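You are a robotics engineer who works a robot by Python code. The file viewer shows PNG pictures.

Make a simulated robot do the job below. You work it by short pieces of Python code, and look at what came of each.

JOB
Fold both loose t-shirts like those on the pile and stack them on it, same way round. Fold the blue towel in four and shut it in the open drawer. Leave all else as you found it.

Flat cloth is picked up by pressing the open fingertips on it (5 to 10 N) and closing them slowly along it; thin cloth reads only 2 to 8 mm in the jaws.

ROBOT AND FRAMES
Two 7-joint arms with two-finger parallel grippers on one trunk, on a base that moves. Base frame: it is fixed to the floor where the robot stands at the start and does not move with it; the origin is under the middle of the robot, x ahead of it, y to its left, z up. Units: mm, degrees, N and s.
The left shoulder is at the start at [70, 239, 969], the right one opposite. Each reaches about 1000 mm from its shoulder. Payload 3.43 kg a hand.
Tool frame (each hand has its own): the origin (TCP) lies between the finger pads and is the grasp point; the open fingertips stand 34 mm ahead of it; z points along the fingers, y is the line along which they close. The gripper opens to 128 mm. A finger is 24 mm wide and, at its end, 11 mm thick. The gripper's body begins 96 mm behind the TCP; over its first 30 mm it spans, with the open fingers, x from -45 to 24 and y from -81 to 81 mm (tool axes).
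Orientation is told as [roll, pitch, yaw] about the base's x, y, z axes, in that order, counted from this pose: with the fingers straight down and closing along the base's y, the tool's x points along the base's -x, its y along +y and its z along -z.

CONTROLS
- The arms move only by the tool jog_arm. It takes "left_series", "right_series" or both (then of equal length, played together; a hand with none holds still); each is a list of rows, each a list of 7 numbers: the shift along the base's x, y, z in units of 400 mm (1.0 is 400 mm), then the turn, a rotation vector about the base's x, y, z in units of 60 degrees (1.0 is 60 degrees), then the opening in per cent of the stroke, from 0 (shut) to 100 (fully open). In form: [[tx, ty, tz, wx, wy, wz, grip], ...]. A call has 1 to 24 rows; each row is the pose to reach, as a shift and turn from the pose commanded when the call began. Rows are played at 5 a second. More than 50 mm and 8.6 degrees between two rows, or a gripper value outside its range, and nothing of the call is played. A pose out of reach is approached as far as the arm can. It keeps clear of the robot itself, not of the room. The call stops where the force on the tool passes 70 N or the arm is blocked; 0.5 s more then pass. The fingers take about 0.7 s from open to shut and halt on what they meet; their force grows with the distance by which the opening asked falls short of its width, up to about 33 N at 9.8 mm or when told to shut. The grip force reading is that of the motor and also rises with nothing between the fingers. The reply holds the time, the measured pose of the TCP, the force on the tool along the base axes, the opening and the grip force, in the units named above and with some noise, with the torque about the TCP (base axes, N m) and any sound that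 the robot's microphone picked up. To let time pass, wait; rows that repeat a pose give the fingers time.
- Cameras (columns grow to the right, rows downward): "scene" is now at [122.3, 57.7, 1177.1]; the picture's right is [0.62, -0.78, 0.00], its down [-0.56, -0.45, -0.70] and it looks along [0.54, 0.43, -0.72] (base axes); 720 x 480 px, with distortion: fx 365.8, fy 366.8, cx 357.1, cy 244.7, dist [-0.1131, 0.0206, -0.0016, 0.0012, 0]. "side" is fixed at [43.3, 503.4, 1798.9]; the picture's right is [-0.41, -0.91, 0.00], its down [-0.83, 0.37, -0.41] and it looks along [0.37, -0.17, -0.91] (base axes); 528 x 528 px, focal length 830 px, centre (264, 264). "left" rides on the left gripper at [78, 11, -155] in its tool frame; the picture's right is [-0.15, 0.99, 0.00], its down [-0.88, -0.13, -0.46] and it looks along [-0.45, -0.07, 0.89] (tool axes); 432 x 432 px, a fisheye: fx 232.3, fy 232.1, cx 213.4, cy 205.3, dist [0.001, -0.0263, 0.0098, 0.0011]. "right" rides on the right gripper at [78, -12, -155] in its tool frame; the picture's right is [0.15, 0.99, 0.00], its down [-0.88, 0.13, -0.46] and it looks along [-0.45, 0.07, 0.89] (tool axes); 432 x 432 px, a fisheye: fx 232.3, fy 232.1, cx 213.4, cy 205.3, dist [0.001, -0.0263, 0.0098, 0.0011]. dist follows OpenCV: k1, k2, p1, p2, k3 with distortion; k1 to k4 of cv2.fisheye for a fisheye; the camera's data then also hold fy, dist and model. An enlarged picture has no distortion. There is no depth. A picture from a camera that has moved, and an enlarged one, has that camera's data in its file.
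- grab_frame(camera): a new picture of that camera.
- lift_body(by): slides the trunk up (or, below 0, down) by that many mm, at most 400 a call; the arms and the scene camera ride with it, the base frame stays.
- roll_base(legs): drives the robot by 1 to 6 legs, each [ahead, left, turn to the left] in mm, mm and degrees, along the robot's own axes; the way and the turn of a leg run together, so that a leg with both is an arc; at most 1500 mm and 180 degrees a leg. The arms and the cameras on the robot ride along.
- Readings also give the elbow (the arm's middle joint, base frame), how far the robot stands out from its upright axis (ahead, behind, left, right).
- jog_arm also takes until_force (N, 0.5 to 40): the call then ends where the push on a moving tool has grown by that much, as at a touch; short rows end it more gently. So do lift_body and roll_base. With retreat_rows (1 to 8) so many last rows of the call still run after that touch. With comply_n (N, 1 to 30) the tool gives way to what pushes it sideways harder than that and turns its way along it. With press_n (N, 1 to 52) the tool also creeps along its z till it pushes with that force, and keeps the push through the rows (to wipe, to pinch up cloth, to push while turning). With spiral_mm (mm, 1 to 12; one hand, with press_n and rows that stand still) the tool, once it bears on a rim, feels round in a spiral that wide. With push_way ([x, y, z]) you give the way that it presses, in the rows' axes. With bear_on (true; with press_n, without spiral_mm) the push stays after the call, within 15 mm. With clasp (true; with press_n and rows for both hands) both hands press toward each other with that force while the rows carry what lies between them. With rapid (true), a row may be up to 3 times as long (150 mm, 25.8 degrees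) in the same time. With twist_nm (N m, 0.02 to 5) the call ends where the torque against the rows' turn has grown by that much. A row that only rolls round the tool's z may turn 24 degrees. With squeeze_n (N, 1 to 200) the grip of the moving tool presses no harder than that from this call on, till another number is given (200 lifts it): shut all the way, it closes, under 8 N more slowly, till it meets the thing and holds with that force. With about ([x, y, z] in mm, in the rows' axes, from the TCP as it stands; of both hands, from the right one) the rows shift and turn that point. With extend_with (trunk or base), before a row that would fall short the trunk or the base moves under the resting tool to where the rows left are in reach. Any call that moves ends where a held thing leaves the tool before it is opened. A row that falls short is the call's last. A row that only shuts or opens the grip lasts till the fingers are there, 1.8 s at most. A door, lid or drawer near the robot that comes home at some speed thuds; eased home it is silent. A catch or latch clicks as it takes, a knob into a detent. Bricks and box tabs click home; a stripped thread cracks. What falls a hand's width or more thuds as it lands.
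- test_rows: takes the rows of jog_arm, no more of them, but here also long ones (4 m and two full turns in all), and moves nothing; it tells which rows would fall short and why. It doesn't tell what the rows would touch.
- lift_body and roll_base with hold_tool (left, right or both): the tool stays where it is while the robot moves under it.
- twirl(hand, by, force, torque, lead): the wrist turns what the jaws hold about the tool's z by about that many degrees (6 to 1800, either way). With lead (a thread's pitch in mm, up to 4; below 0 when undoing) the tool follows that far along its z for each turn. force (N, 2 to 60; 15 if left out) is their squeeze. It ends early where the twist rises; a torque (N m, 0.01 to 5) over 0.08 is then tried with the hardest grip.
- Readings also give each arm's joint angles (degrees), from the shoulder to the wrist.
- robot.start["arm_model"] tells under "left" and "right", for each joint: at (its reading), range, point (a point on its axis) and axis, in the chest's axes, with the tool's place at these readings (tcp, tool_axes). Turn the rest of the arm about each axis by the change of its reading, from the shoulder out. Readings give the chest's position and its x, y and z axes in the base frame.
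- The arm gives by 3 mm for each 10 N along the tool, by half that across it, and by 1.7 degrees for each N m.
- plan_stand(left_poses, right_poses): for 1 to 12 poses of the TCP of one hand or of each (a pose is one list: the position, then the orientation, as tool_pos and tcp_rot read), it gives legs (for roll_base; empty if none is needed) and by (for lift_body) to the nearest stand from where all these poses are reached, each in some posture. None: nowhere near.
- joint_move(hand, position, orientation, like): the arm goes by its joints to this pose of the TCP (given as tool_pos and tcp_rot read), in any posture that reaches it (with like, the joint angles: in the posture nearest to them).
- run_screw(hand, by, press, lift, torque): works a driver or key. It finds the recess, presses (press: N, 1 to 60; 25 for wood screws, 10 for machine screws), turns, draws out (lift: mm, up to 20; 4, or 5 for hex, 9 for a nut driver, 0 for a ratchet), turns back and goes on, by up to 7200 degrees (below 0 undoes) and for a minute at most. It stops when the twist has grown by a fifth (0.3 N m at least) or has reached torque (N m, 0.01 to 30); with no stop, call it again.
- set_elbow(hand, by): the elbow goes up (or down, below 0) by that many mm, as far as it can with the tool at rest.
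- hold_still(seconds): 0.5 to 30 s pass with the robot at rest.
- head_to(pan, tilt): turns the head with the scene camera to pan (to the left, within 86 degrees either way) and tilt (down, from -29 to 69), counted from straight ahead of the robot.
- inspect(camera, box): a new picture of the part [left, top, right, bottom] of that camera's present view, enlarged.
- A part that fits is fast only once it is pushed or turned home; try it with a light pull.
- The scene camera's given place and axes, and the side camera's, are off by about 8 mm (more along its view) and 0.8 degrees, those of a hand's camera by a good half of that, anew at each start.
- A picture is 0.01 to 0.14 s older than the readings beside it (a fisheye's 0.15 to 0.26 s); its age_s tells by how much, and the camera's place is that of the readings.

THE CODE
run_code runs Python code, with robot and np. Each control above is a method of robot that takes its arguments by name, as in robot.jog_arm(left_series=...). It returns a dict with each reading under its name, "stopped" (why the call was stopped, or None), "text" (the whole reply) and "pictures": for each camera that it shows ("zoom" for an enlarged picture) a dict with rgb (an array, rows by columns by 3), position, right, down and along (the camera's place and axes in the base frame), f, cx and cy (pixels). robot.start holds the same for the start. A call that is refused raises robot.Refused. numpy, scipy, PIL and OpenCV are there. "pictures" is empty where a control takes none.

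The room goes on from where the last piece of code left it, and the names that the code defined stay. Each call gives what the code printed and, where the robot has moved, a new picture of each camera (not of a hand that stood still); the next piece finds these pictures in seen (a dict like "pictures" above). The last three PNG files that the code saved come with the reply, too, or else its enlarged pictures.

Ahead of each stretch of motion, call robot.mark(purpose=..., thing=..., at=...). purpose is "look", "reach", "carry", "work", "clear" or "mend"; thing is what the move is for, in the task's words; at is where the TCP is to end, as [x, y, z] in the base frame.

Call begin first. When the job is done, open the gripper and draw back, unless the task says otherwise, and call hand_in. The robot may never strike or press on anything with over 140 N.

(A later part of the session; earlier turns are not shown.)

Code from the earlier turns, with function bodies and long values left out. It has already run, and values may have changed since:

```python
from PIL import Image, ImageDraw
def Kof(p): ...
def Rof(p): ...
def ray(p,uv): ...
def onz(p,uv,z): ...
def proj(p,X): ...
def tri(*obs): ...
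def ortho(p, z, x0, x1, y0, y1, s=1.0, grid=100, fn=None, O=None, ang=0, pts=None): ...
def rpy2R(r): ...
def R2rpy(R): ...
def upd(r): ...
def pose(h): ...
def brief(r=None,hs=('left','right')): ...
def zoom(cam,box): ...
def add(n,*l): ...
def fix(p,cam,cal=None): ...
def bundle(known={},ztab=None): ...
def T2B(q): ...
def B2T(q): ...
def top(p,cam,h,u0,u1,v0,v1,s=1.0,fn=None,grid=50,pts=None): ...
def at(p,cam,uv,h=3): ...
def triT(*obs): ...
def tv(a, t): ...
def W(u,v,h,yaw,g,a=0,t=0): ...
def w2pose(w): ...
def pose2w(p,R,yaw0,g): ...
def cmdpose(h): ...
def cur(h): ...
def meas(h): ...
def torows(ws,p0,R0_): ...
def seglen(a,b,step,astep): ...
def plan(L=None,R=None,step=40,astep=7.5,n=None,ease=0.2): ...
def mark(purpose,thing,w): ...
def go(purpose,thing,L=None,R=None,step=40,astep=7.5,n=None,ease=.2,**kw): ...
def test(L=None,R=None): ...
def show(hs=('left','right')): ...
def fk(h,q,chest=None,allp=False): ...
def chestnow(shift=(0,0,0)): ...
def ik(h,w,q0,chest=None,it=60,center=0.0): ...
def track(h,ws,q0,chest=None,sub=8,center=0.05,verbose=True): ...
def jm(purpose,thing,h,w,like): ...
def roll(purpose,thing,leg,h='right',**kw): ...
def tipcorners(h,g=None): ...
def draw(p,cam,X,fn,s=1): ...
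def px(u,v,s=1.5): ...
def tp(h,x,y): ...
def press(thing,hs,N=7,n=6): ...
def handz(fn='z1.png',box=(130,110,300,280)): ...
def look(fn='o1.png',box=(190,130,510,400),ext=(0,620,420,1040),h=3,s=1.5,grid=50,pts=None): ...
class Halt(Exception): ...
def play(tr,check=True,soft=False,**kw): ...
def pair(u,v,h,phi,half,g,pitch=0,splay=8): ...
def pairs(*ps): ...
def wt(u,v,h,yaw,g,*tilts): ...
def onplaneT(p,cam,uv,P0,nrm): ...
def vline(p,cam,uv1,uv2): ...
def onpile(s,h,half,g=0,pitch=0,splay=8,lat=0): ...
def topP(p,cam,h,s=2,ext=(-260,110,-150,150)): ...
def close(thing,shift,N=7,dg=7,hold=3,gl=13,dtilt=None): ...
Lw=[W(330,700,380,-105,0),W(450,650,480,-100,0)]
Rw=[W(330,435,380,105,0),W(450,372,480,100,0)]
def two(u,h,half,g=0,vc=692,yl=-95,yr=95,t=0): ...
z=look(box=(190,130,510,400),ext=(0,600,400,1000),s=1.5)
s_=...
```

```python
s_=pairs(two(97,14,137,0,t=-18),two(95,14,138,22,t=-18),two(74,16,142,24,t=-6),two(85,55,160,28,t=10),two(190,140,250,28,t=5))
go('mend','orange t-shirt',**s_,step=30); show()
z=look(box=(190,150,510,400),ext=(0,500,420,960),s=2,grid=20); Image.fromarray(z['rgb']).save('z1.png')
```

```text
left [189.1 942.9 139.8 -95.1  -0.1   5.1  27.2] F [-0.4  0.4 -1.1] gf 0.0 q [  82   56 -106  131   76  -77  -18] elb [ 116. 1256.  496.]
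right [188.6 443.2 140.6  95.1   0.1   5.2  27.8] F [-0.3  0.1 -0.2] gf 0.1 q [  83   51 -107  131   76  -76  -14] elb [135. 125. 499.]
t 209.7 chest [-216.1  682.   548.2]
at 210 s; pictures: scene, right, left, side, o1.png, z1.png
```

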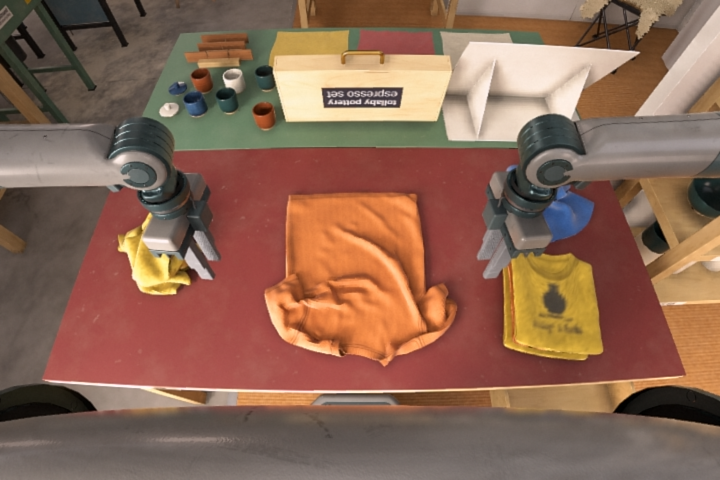

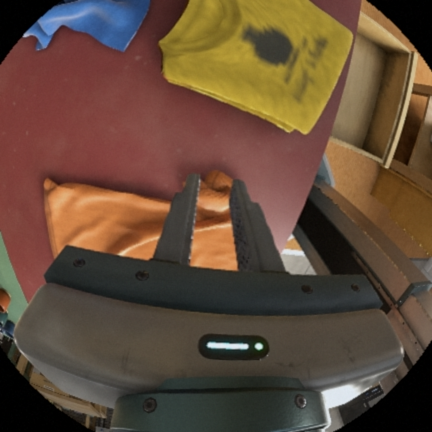

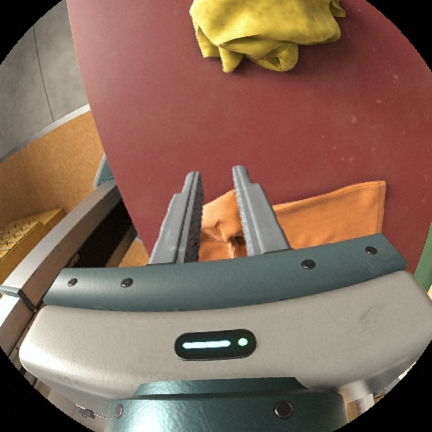

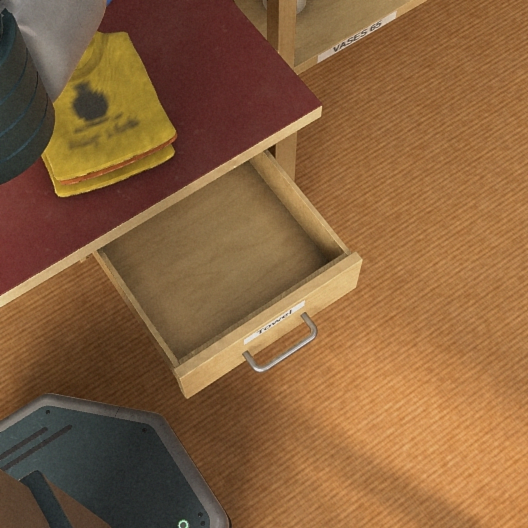

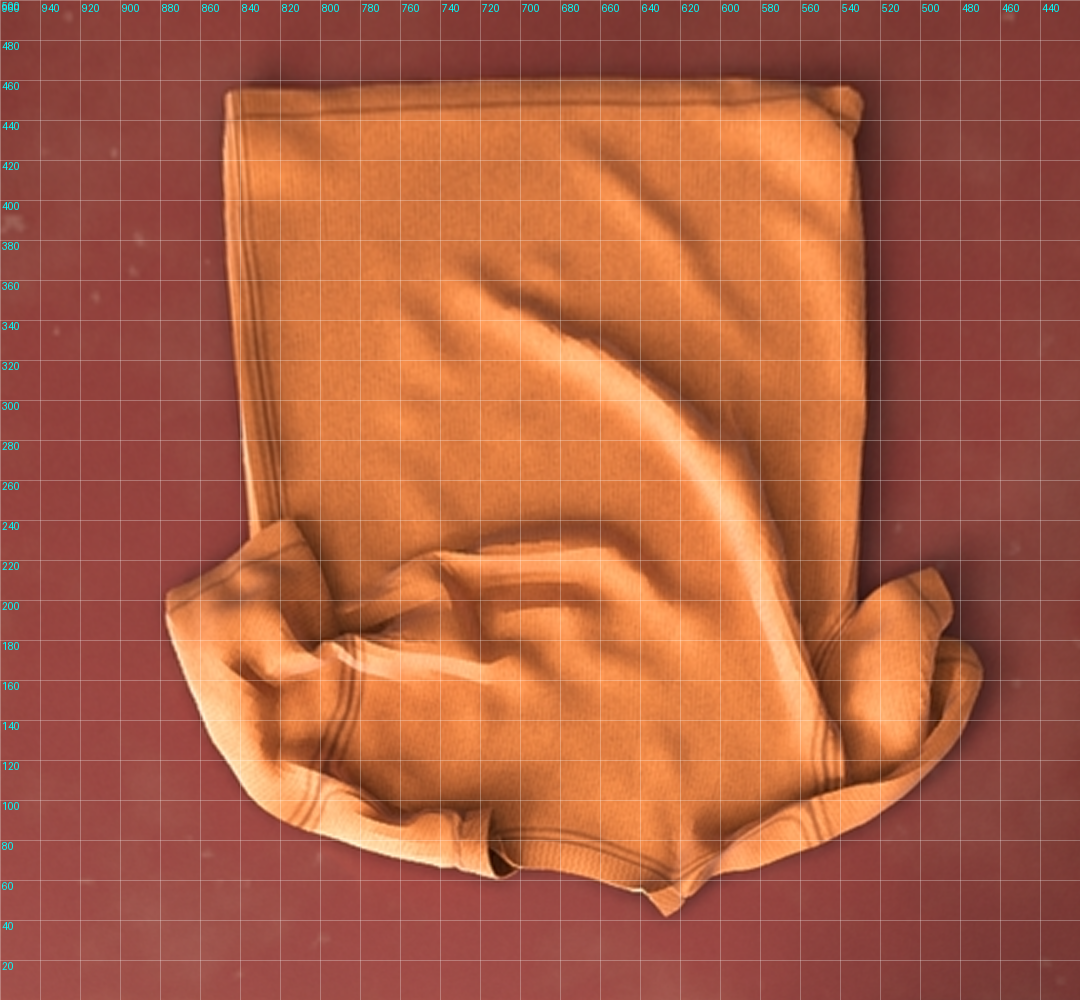

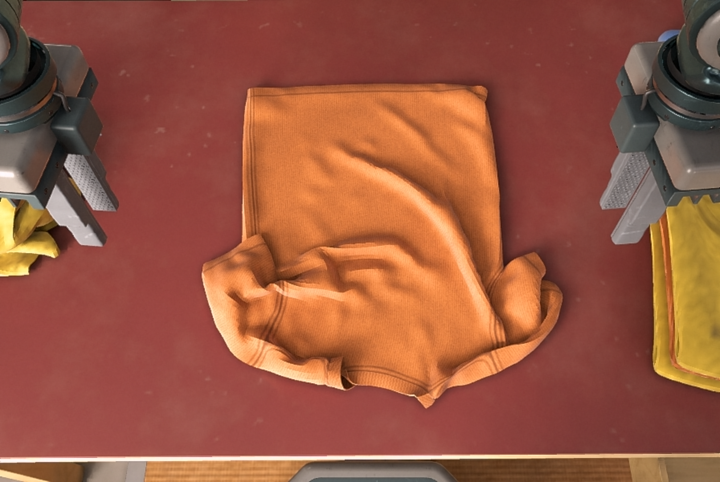

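```python
a=zoom('scene',[255,265,365,370]); b=zoom('scene',[360,265,470,370])
```

```text
at 210 s; pictures: 281_zoom.png, 282_zoom.png
```

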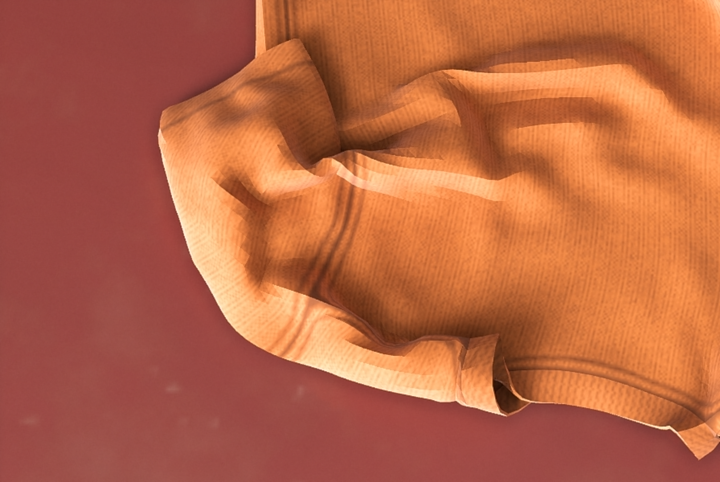

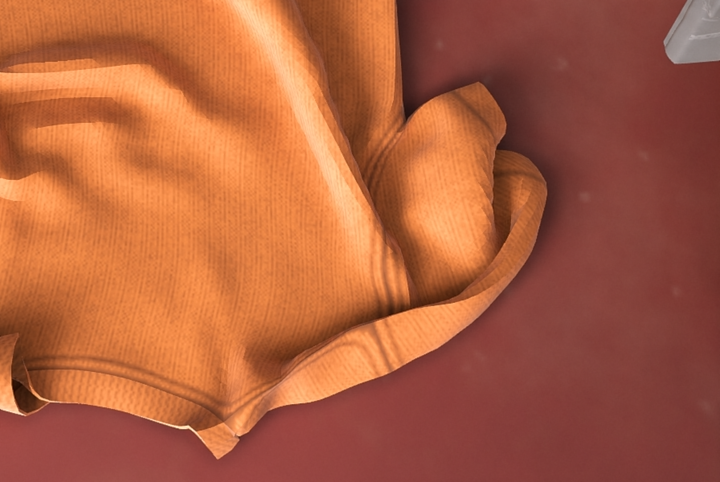

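```python
go('mend','orange t-shirt',L=[W(130,850,90,-105,44,180,6),W(102,808,45,-111,46,180,3)],R=[W(125,510,90,105,44,180,6),W(91,549,45,112,46,180,3)]); show()
hl=zoom('left',[140,90,300,250]); hr=zoom('right',[135,95,295,255])
Image.fromarray(np.concatenate([hl['rgb'],hr['rgb']],1)).resize((1296,648),Image.BICUBIC).save('z1.png')
```

```text
left [ 101.5  809.7   45.2 -111.     0.1    3.2   46.2] F [ 0.4  0.6 -0.1] gf 0.1 q [  67   33 -112  134   54  -80   -3] elb [ 193. 1128.  388.]
right [ 89.7 550.5  45.4 112.   -0.    3.   44.8] F [-0.2 -0.1  0.1] gf 0.2 q [  68   33 -114  136   53  -80   -2] elb [190. 234. 388.]
t 212.1 chest [-216.1  681.9  547.6]
at 212 s; pictures: scene, right, left, side, z1.png
```

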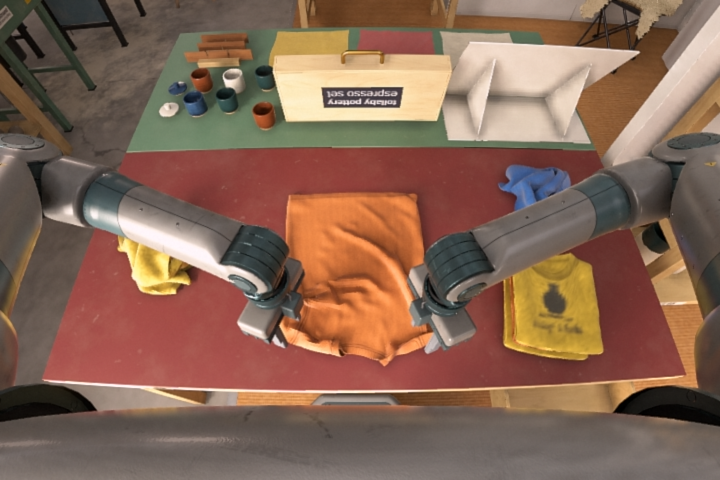

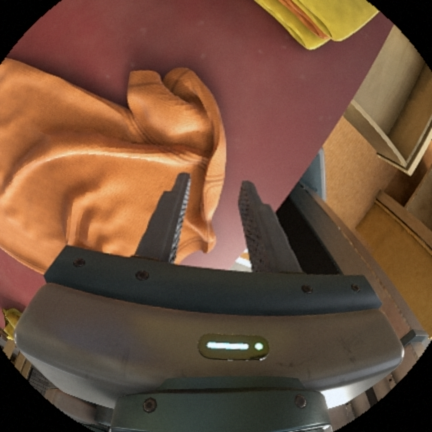

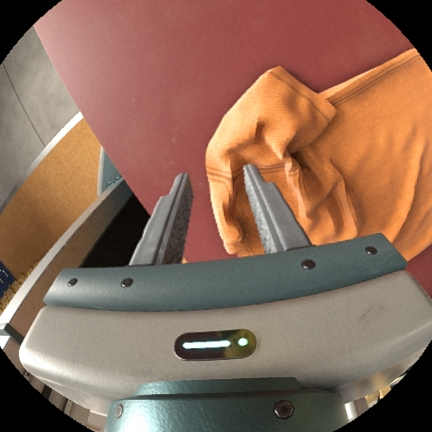

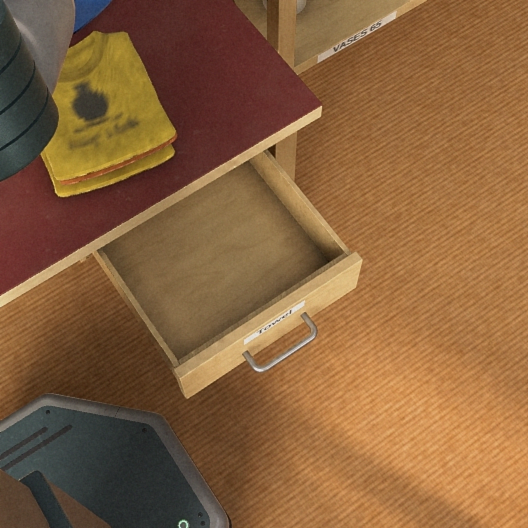

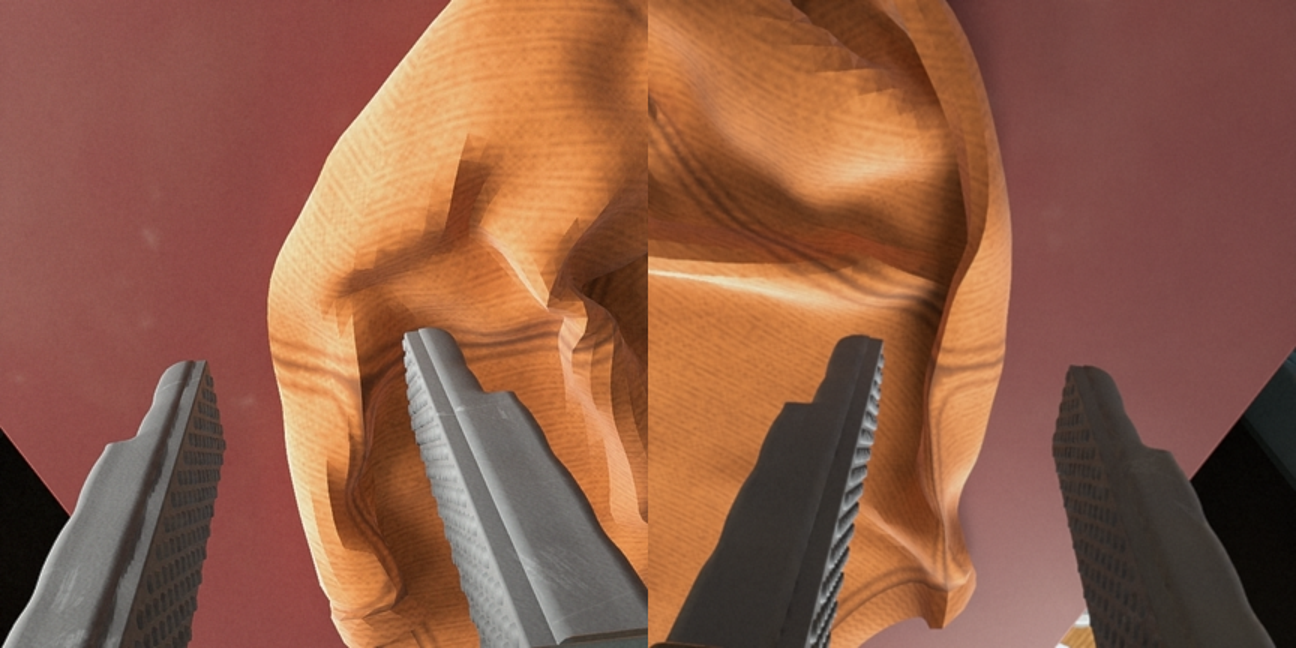

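```python
go('mend','orange t-shirt',L=[W(107,812,7,-113,46)],R=[W(94,545,7,112,46)],n=4)
def shut(hs,gs=(34,22,0,0,0)):
    tr={}
    for h in hs:
        w=cur(h); L=[]
        for g in gs: x=w.copy(); x[6]=g; L.append(x)
        tr[h]=np.array(L)
    return play(tr,check=False)
shut(('left','right')); show()
handz('z1.png',(150,110,290,250))
```

```text
left [ 105.9  814.     7.1 -113.    -0.1    0.2    2.5] F [-0.1  0.4  0.2] gf 33.2 q [  64   33 -115  131   46  -78   -5] elb [ 181. 1130.  367.]
right [ 93.9 545.3   7.3 112.    0.    0.    3. ] F [-0.7  0.2  0.5] gf 5.8 q [  64   33 -117  132   45  -78   -2] elb [179. 233. 368.]
t 224.4 chest [-216.2  682.   548.6]
at 224 s; pictures: scene, right, left, side, z1.png
```

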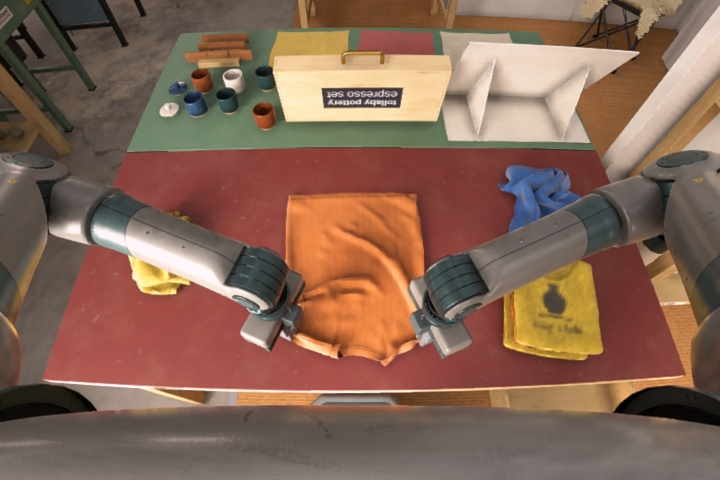

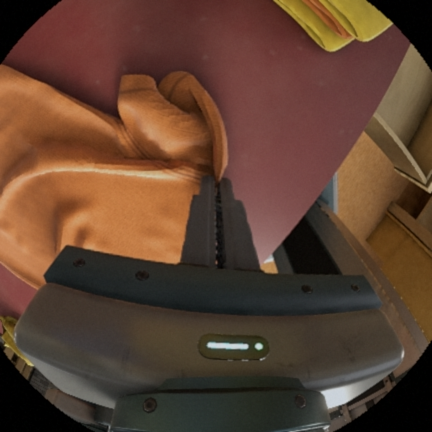

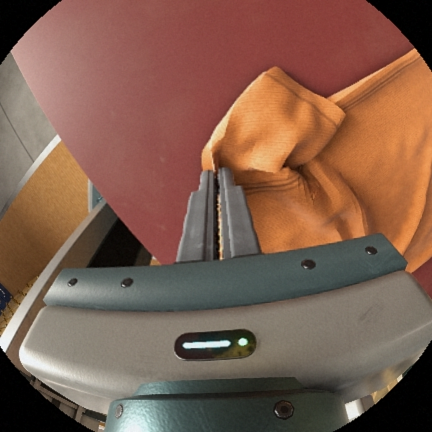

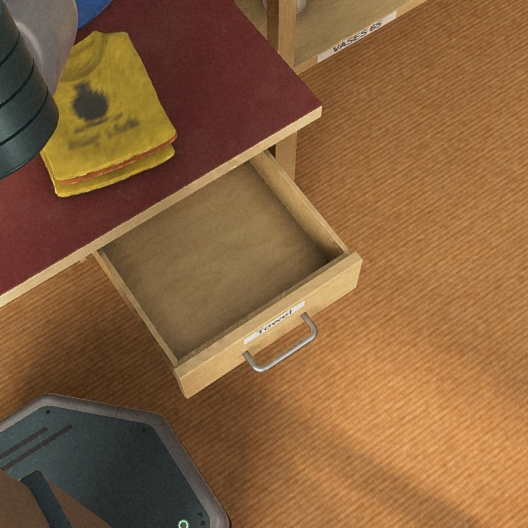

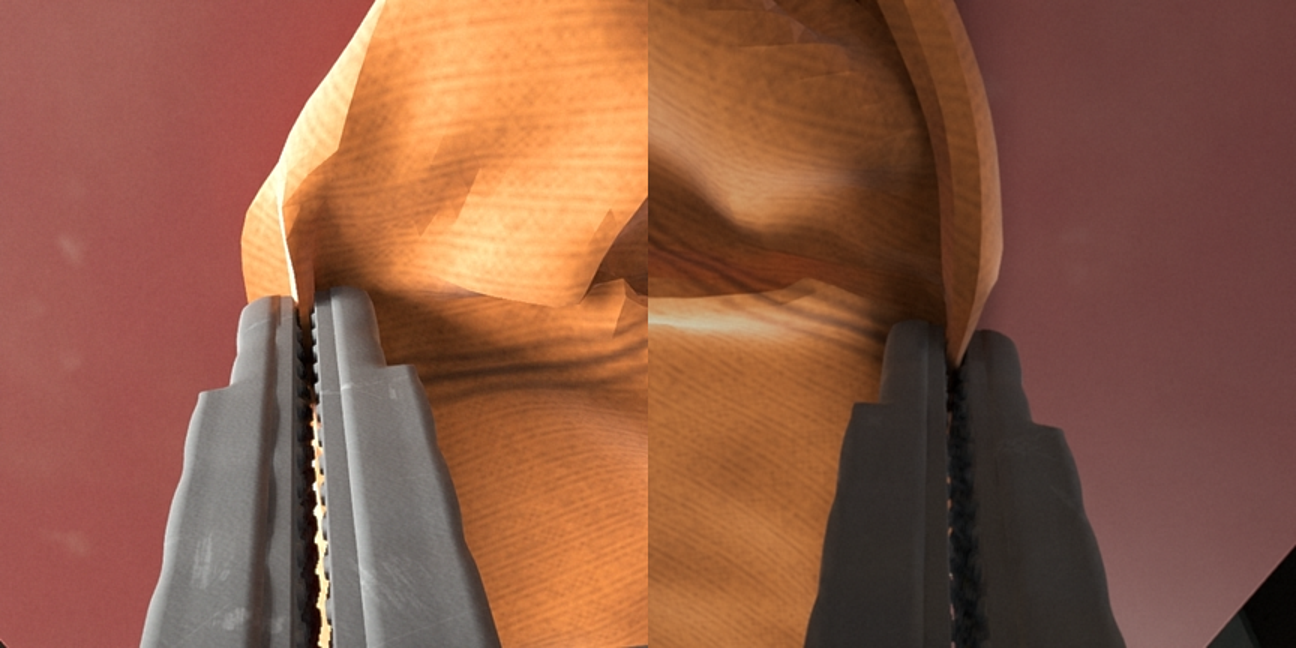

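```python
s_=pairs(two(125,45,133,vc=682,yl=-108,yr=108),two(290,210,131,vc=686,yl=-98,yr=98),two(450,375,131,vc=690,yl=-92,yr=92),two(540,450,131,vc=692,yl=-90,yr=90))
go('mend','orange t-shirt',**s_,step=42); show()
z=zoom('scene',[190,0,520,220]); handz('z1.png',(100,40,330,270))
```

```text
left [539.9 822.  449.6 -90.2  -0.1   0.    2.5] F [-0.1  0.5 -0.7] gf 33.1 q [ 104   16  -89   55   98 -102  -50] elb [ 258. 1008.  646.]
right [541.3 561.5 449.9  90.1   0.   -0.1   3. ] F [-0.4 -0.  -0.3] gf 6.0 q [ 104   13  -90   52   99 -101  -50] elb [260. 376. 649.]
t 229.4 chest [-213.4  682.   547.5]
at 230 s; pictures: scene, right, left, side, z1.png
```

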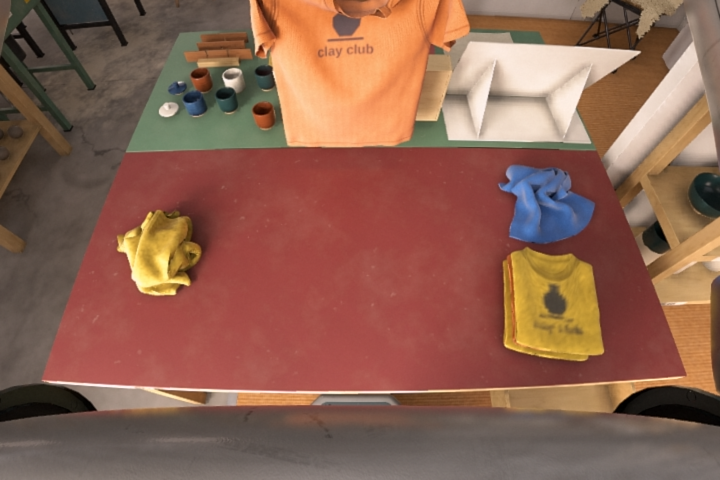

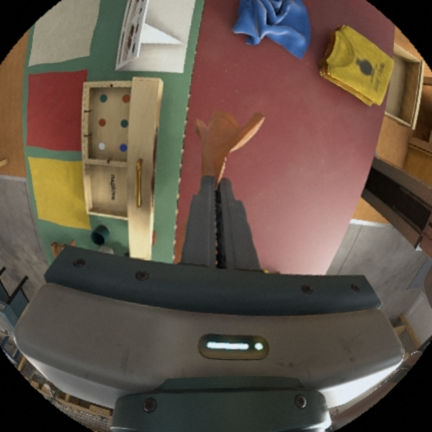

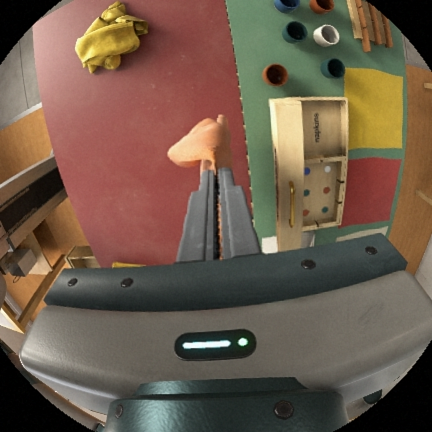

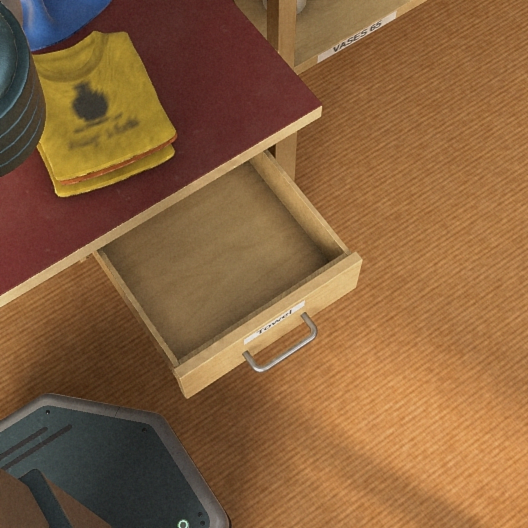

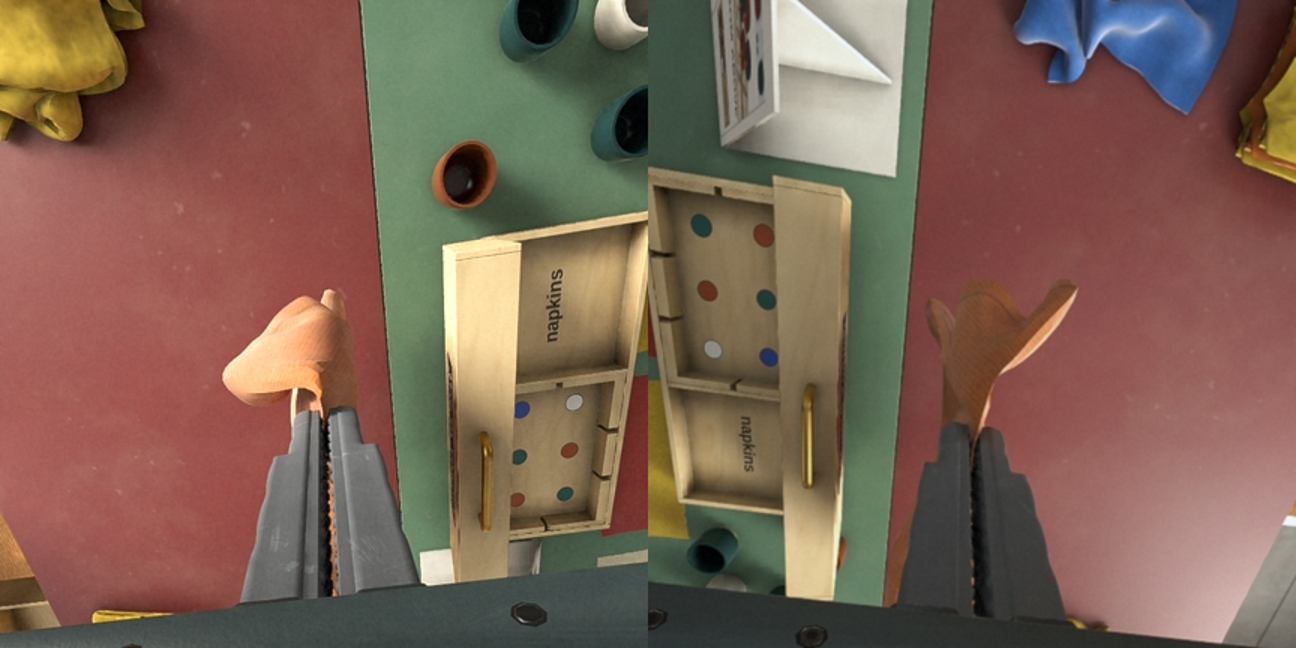

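```python
s_=pairs(two(510,440,143,vc=692,yl=-106,yr=106,t=12))
go('mend','orange t-shirt',**s_,n=6); show()
z=zoom('scene',[190,0,520,220]); handz('z1.png',(100,40,330,270))
```

```text
left [ 510.3  834.3  440.6 -106.     0.2   12.2    2.5] F [ 0.5 -0.5 -0.3] gf 33.4 q [ 102   13  -88   45  102 -112  -71] elb [265. 985. 634.]
right [510.7 548.8 440.2 106.    0.   12.    3. ] F [-0.1  0.1 -0.5] gf 5.7 q [ 102   10  -88   43  102 -111  -71] elb [265. 395. 635.]
t 232.4 chest [-213.3  682.   547.5]
at 233 s; pictures: scene, right, left, side, z1.png
```

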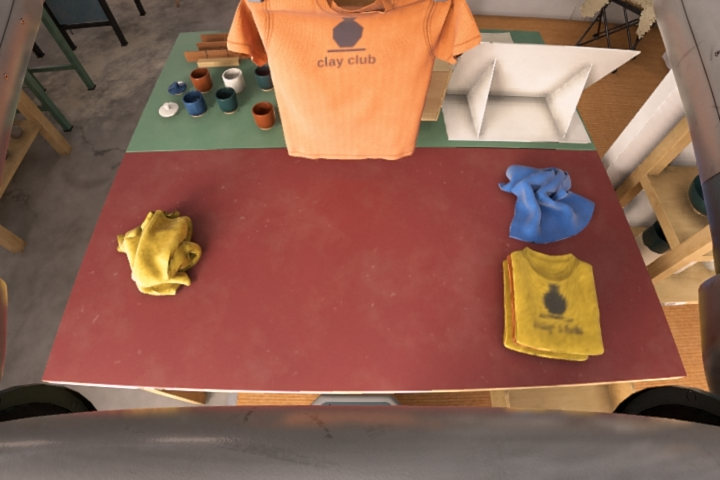

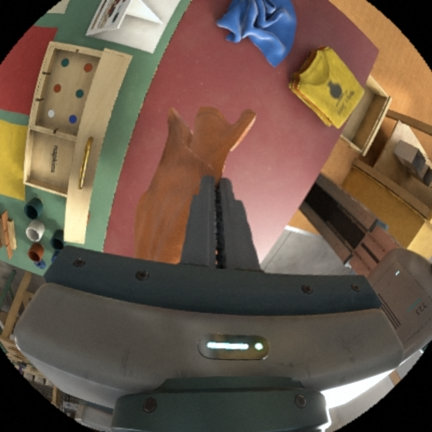

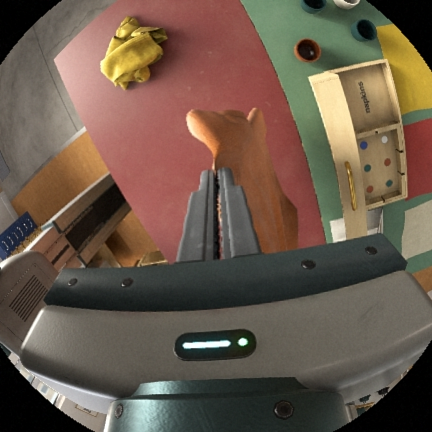

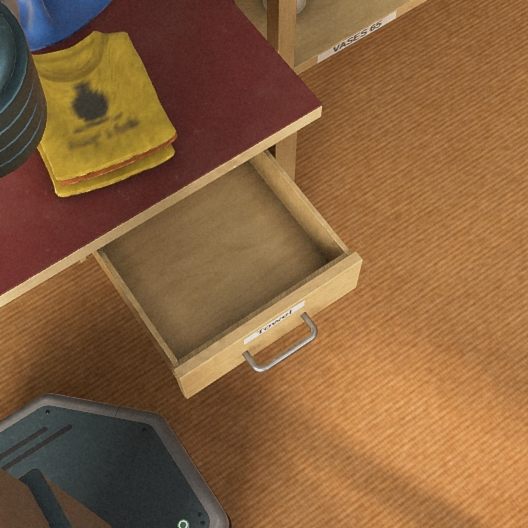

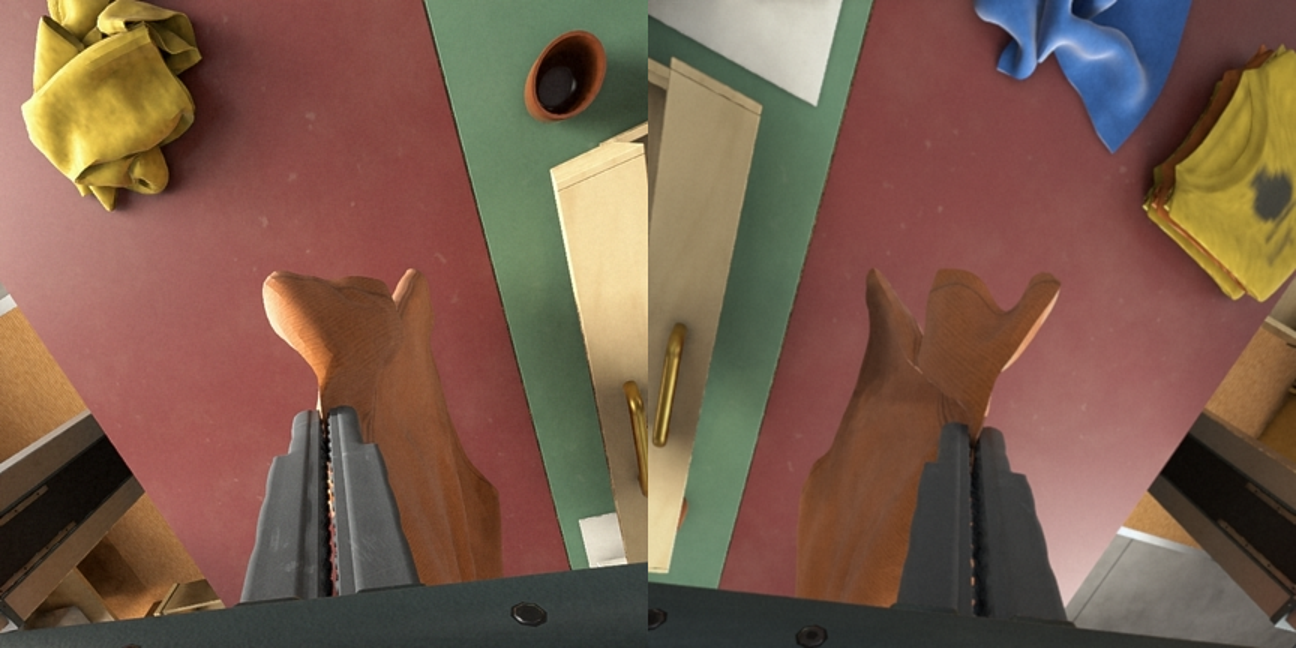

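```python
k=dict(vc=692,yl=-104,yr=104)
s_=pairs(two(560,425,145,t=2,**k),two(545,392,145,t=2,**k),two(410,283,145,t=4,**k),two(240,132,145,t=4,**k),two(135,42,145,t=0,**k),two(100,14,145,t=-8,**k))
go('mend','orange t-shirt',**s_,step=36); show()
z=look(box=(190,130,510,400),ext=(0,600,400,1000),s=1.5); handz('z1.png',(100,40,330,270))
```

```text
left [  99.8  836.6   14.2 -103.9    0.1   -8.1    2.5] F [ 0.8  0.  -1.2] gf 33.2 q [  58   37 -114  138   33  -86    6] elb [ 149. 1156.  343.]
right [100.1 546.8  14.3 104.   -0.1  -7.8   3. ] F [-0.5  0.9  0.3] gf 6.1 q [  60   33 -116  136   35  -86    9] elb [167. 234. 346.]
t 238.8 chest [-216.5  682.1  547.7]
at 239 s; pictures: scene, right, left, side, o1.png, z1.png
```

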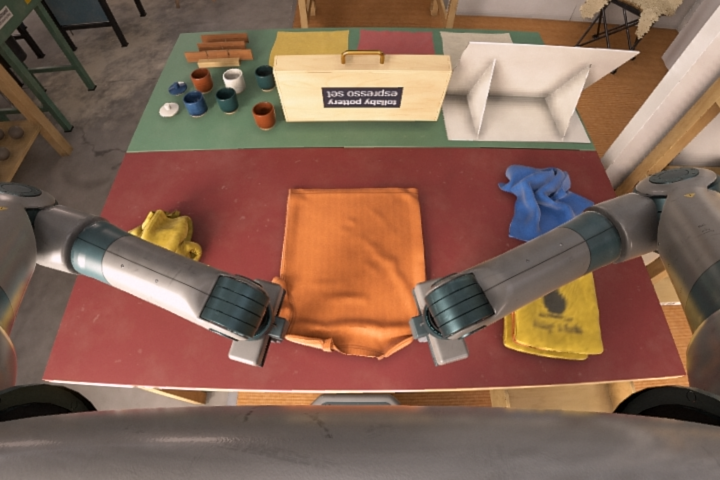

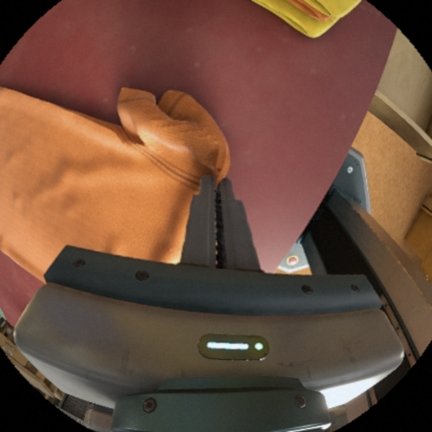

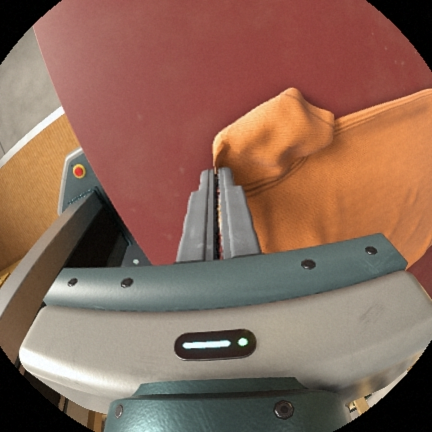

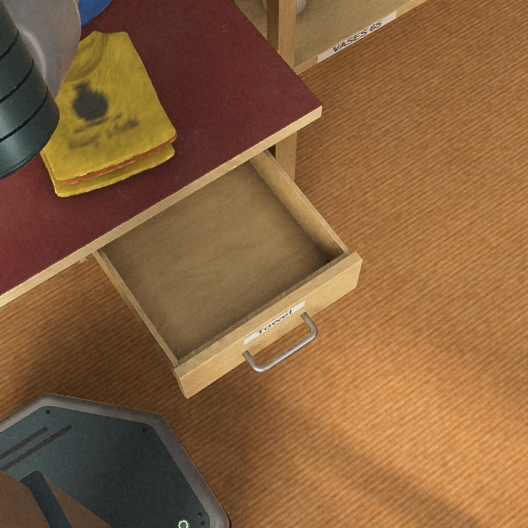

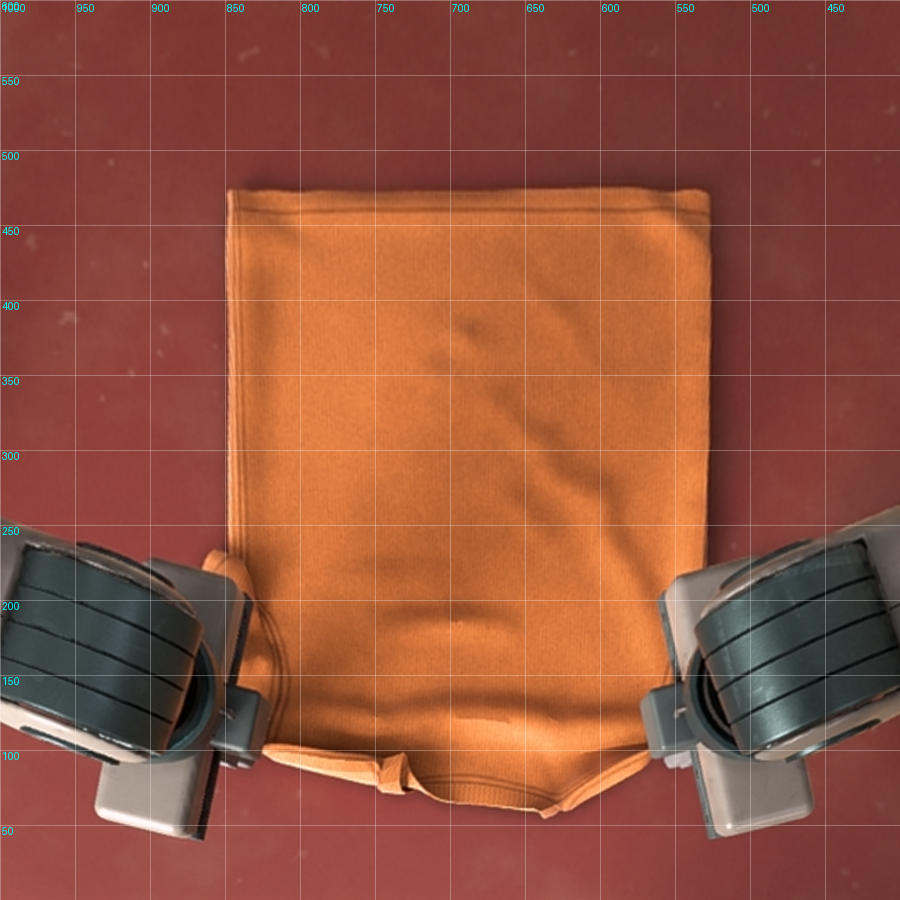

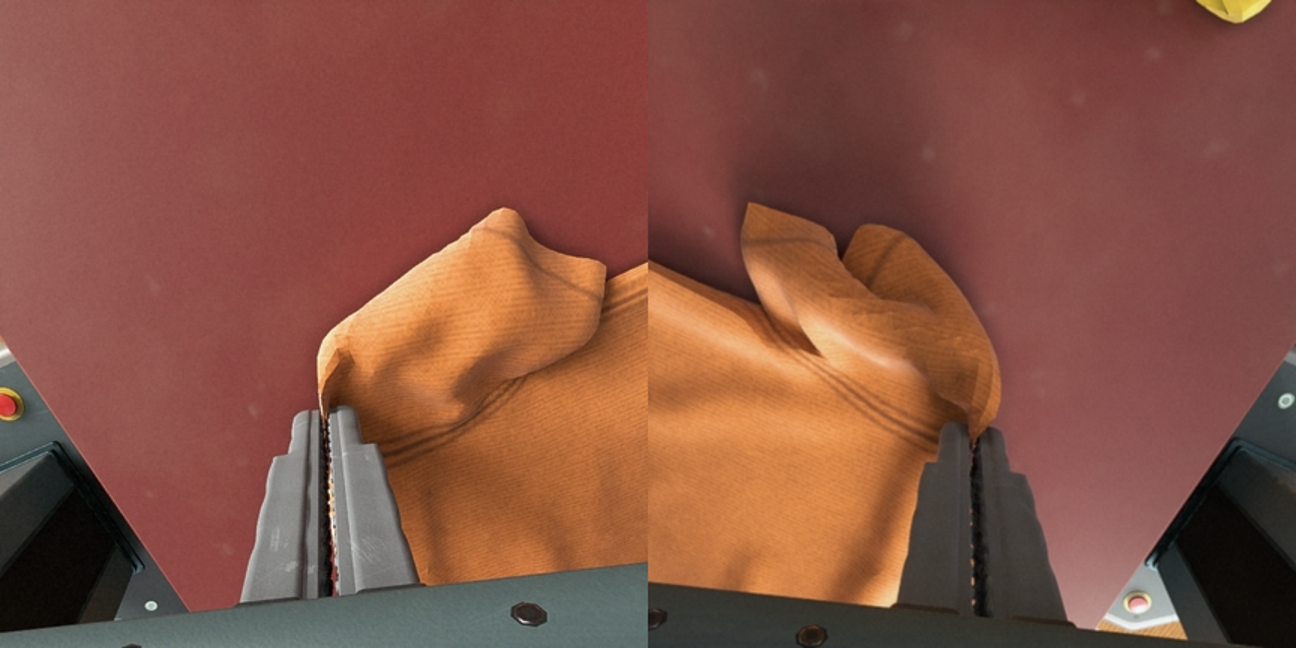

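```python
s_=pairs(two(99,10,144,16,t=-6,**k),two(80,9,147,16,t=-2,**k),two(64,9,151,16,t=3,**k),two(80,55,170,28,t=12,**k),two(200,140,260,28,t=5,**k))
go('mend','orange t-shirt',**s_,step=28); show()
z=look(box=(190,150,510,400),ext=(0,500,420,960),s=2,grid=20); Image.fromarray(z['rgb']).save('z1.png')
```

```text
left [ 199.5  951.9  140.7 -104.     0.     5.1   28.5] F [-0.   0.3 -0.2] gf 0.1 q [  82   56 -105  129   77  -77  -29] elb [ 112. 1259.  498.]
right [200.1 431.7 140.8 104.2  -0.1   5.   28. ] F [-0.6  0.2 -0.1] gf 0.0 q [  83   53 -107  129   77  -77  -26] elb [129. 119. 499.]
t 241.8 chest [-216.1  682.1  548.2]
at 242 s; pictures: scene, right, left, side, o1.png, z1.png
```

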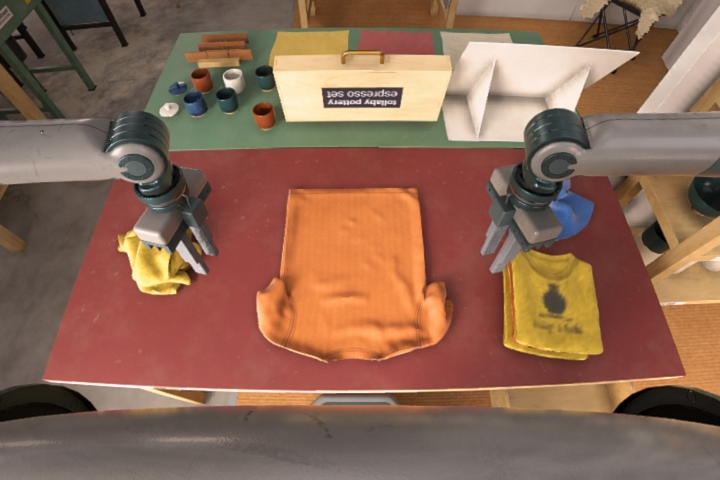

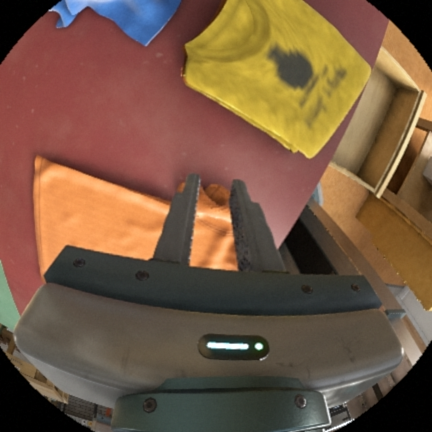

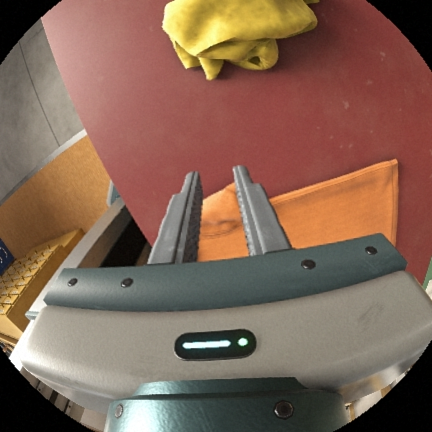

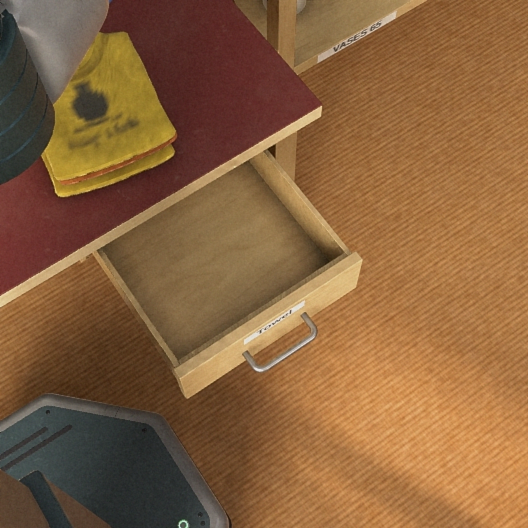

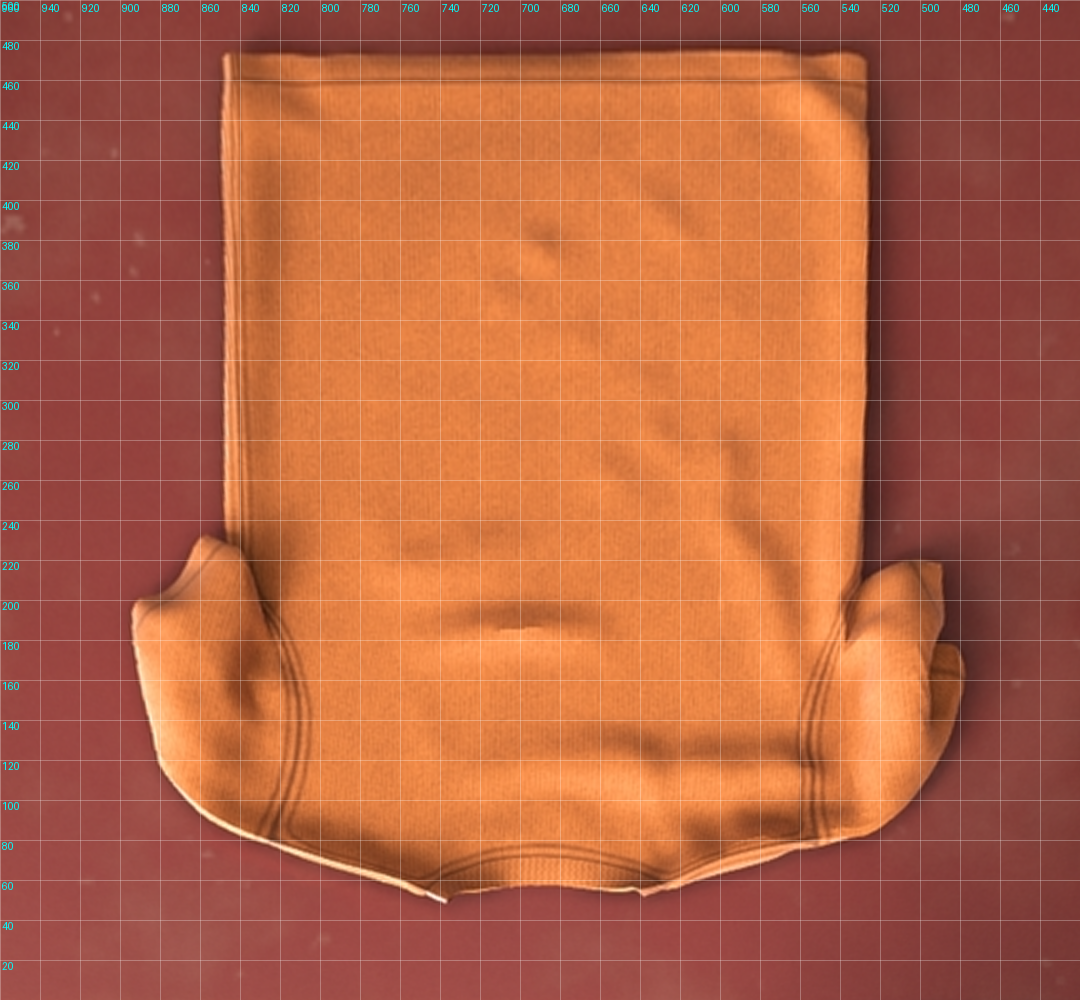

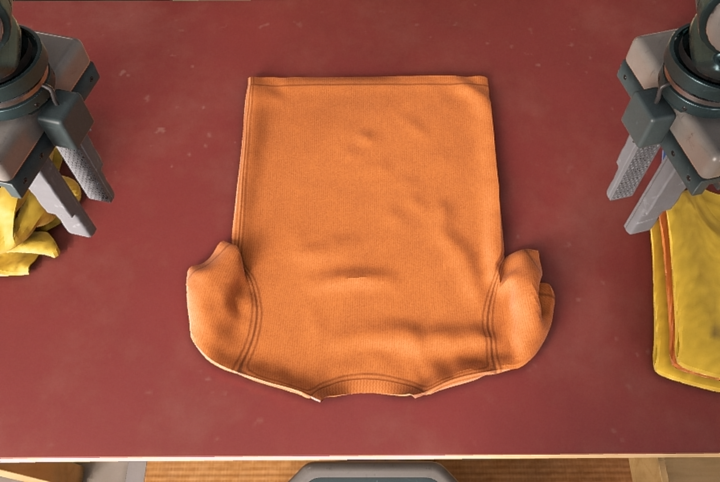

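```python
a=zoom('scene',[240,265,320,355]); b=zoom('scene',[400,265,480,355]); c_=zoom('right',[165,165,245,245])
```

```text
at 242 s; pictures: 316_zoom.png, 317_zoom.png, 318_zoom.png
```

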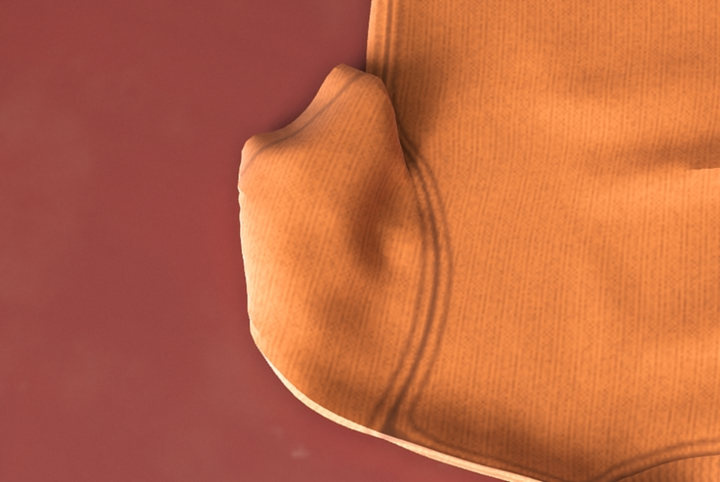

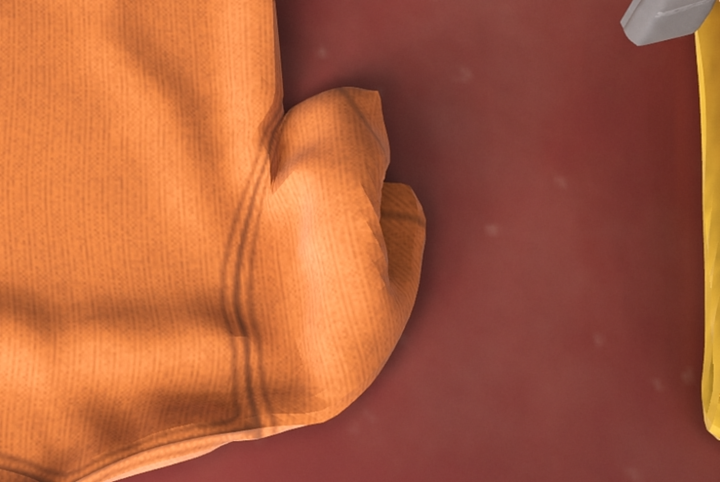

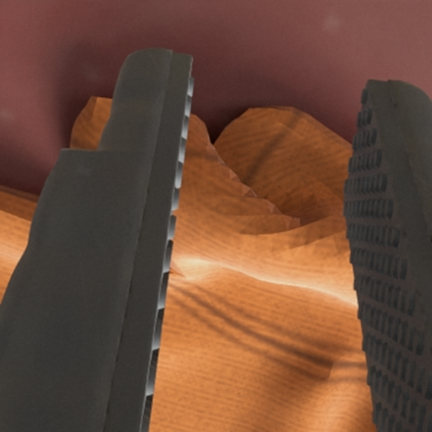

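```python
go('mend','orange t-shirt',L=[W(200,915,95,-140,32),W(188,888,55,-165,32)],R=[W(185,460,95,125,30),W(166,478,55,135,30)]); show()
hl=zoom('left',[140,70,300,230]); hr=zoom('right',[135,70,295,230])
Image.fromarray(np.concatenate([hl['rgb'],hr['rgb']],1)).resize((1296,648),Image.BICUBIC).save('z1.png')
```

```text
left [ 187.8  887.5   55.1 -165.2    0.    -0.1   31.5] F [ 0.3  0.5 -0.2] gf 0.0 q [  76   44 -116  128   59  -70  -73] elb [ 166. 1198.  453.]
right [165.9 477.6  55.5 134.8  -0.1   0.2  28. ] F [-0.5  0.3  0.6] gf 0.0 q [  74   44 -115  131   57  -72  -41] elb [157. 162. 443.]
t 244.5 chest [-216.2  682.2  547.2]
at 244 s; pictures: scene, right, left, side, z1.png
```

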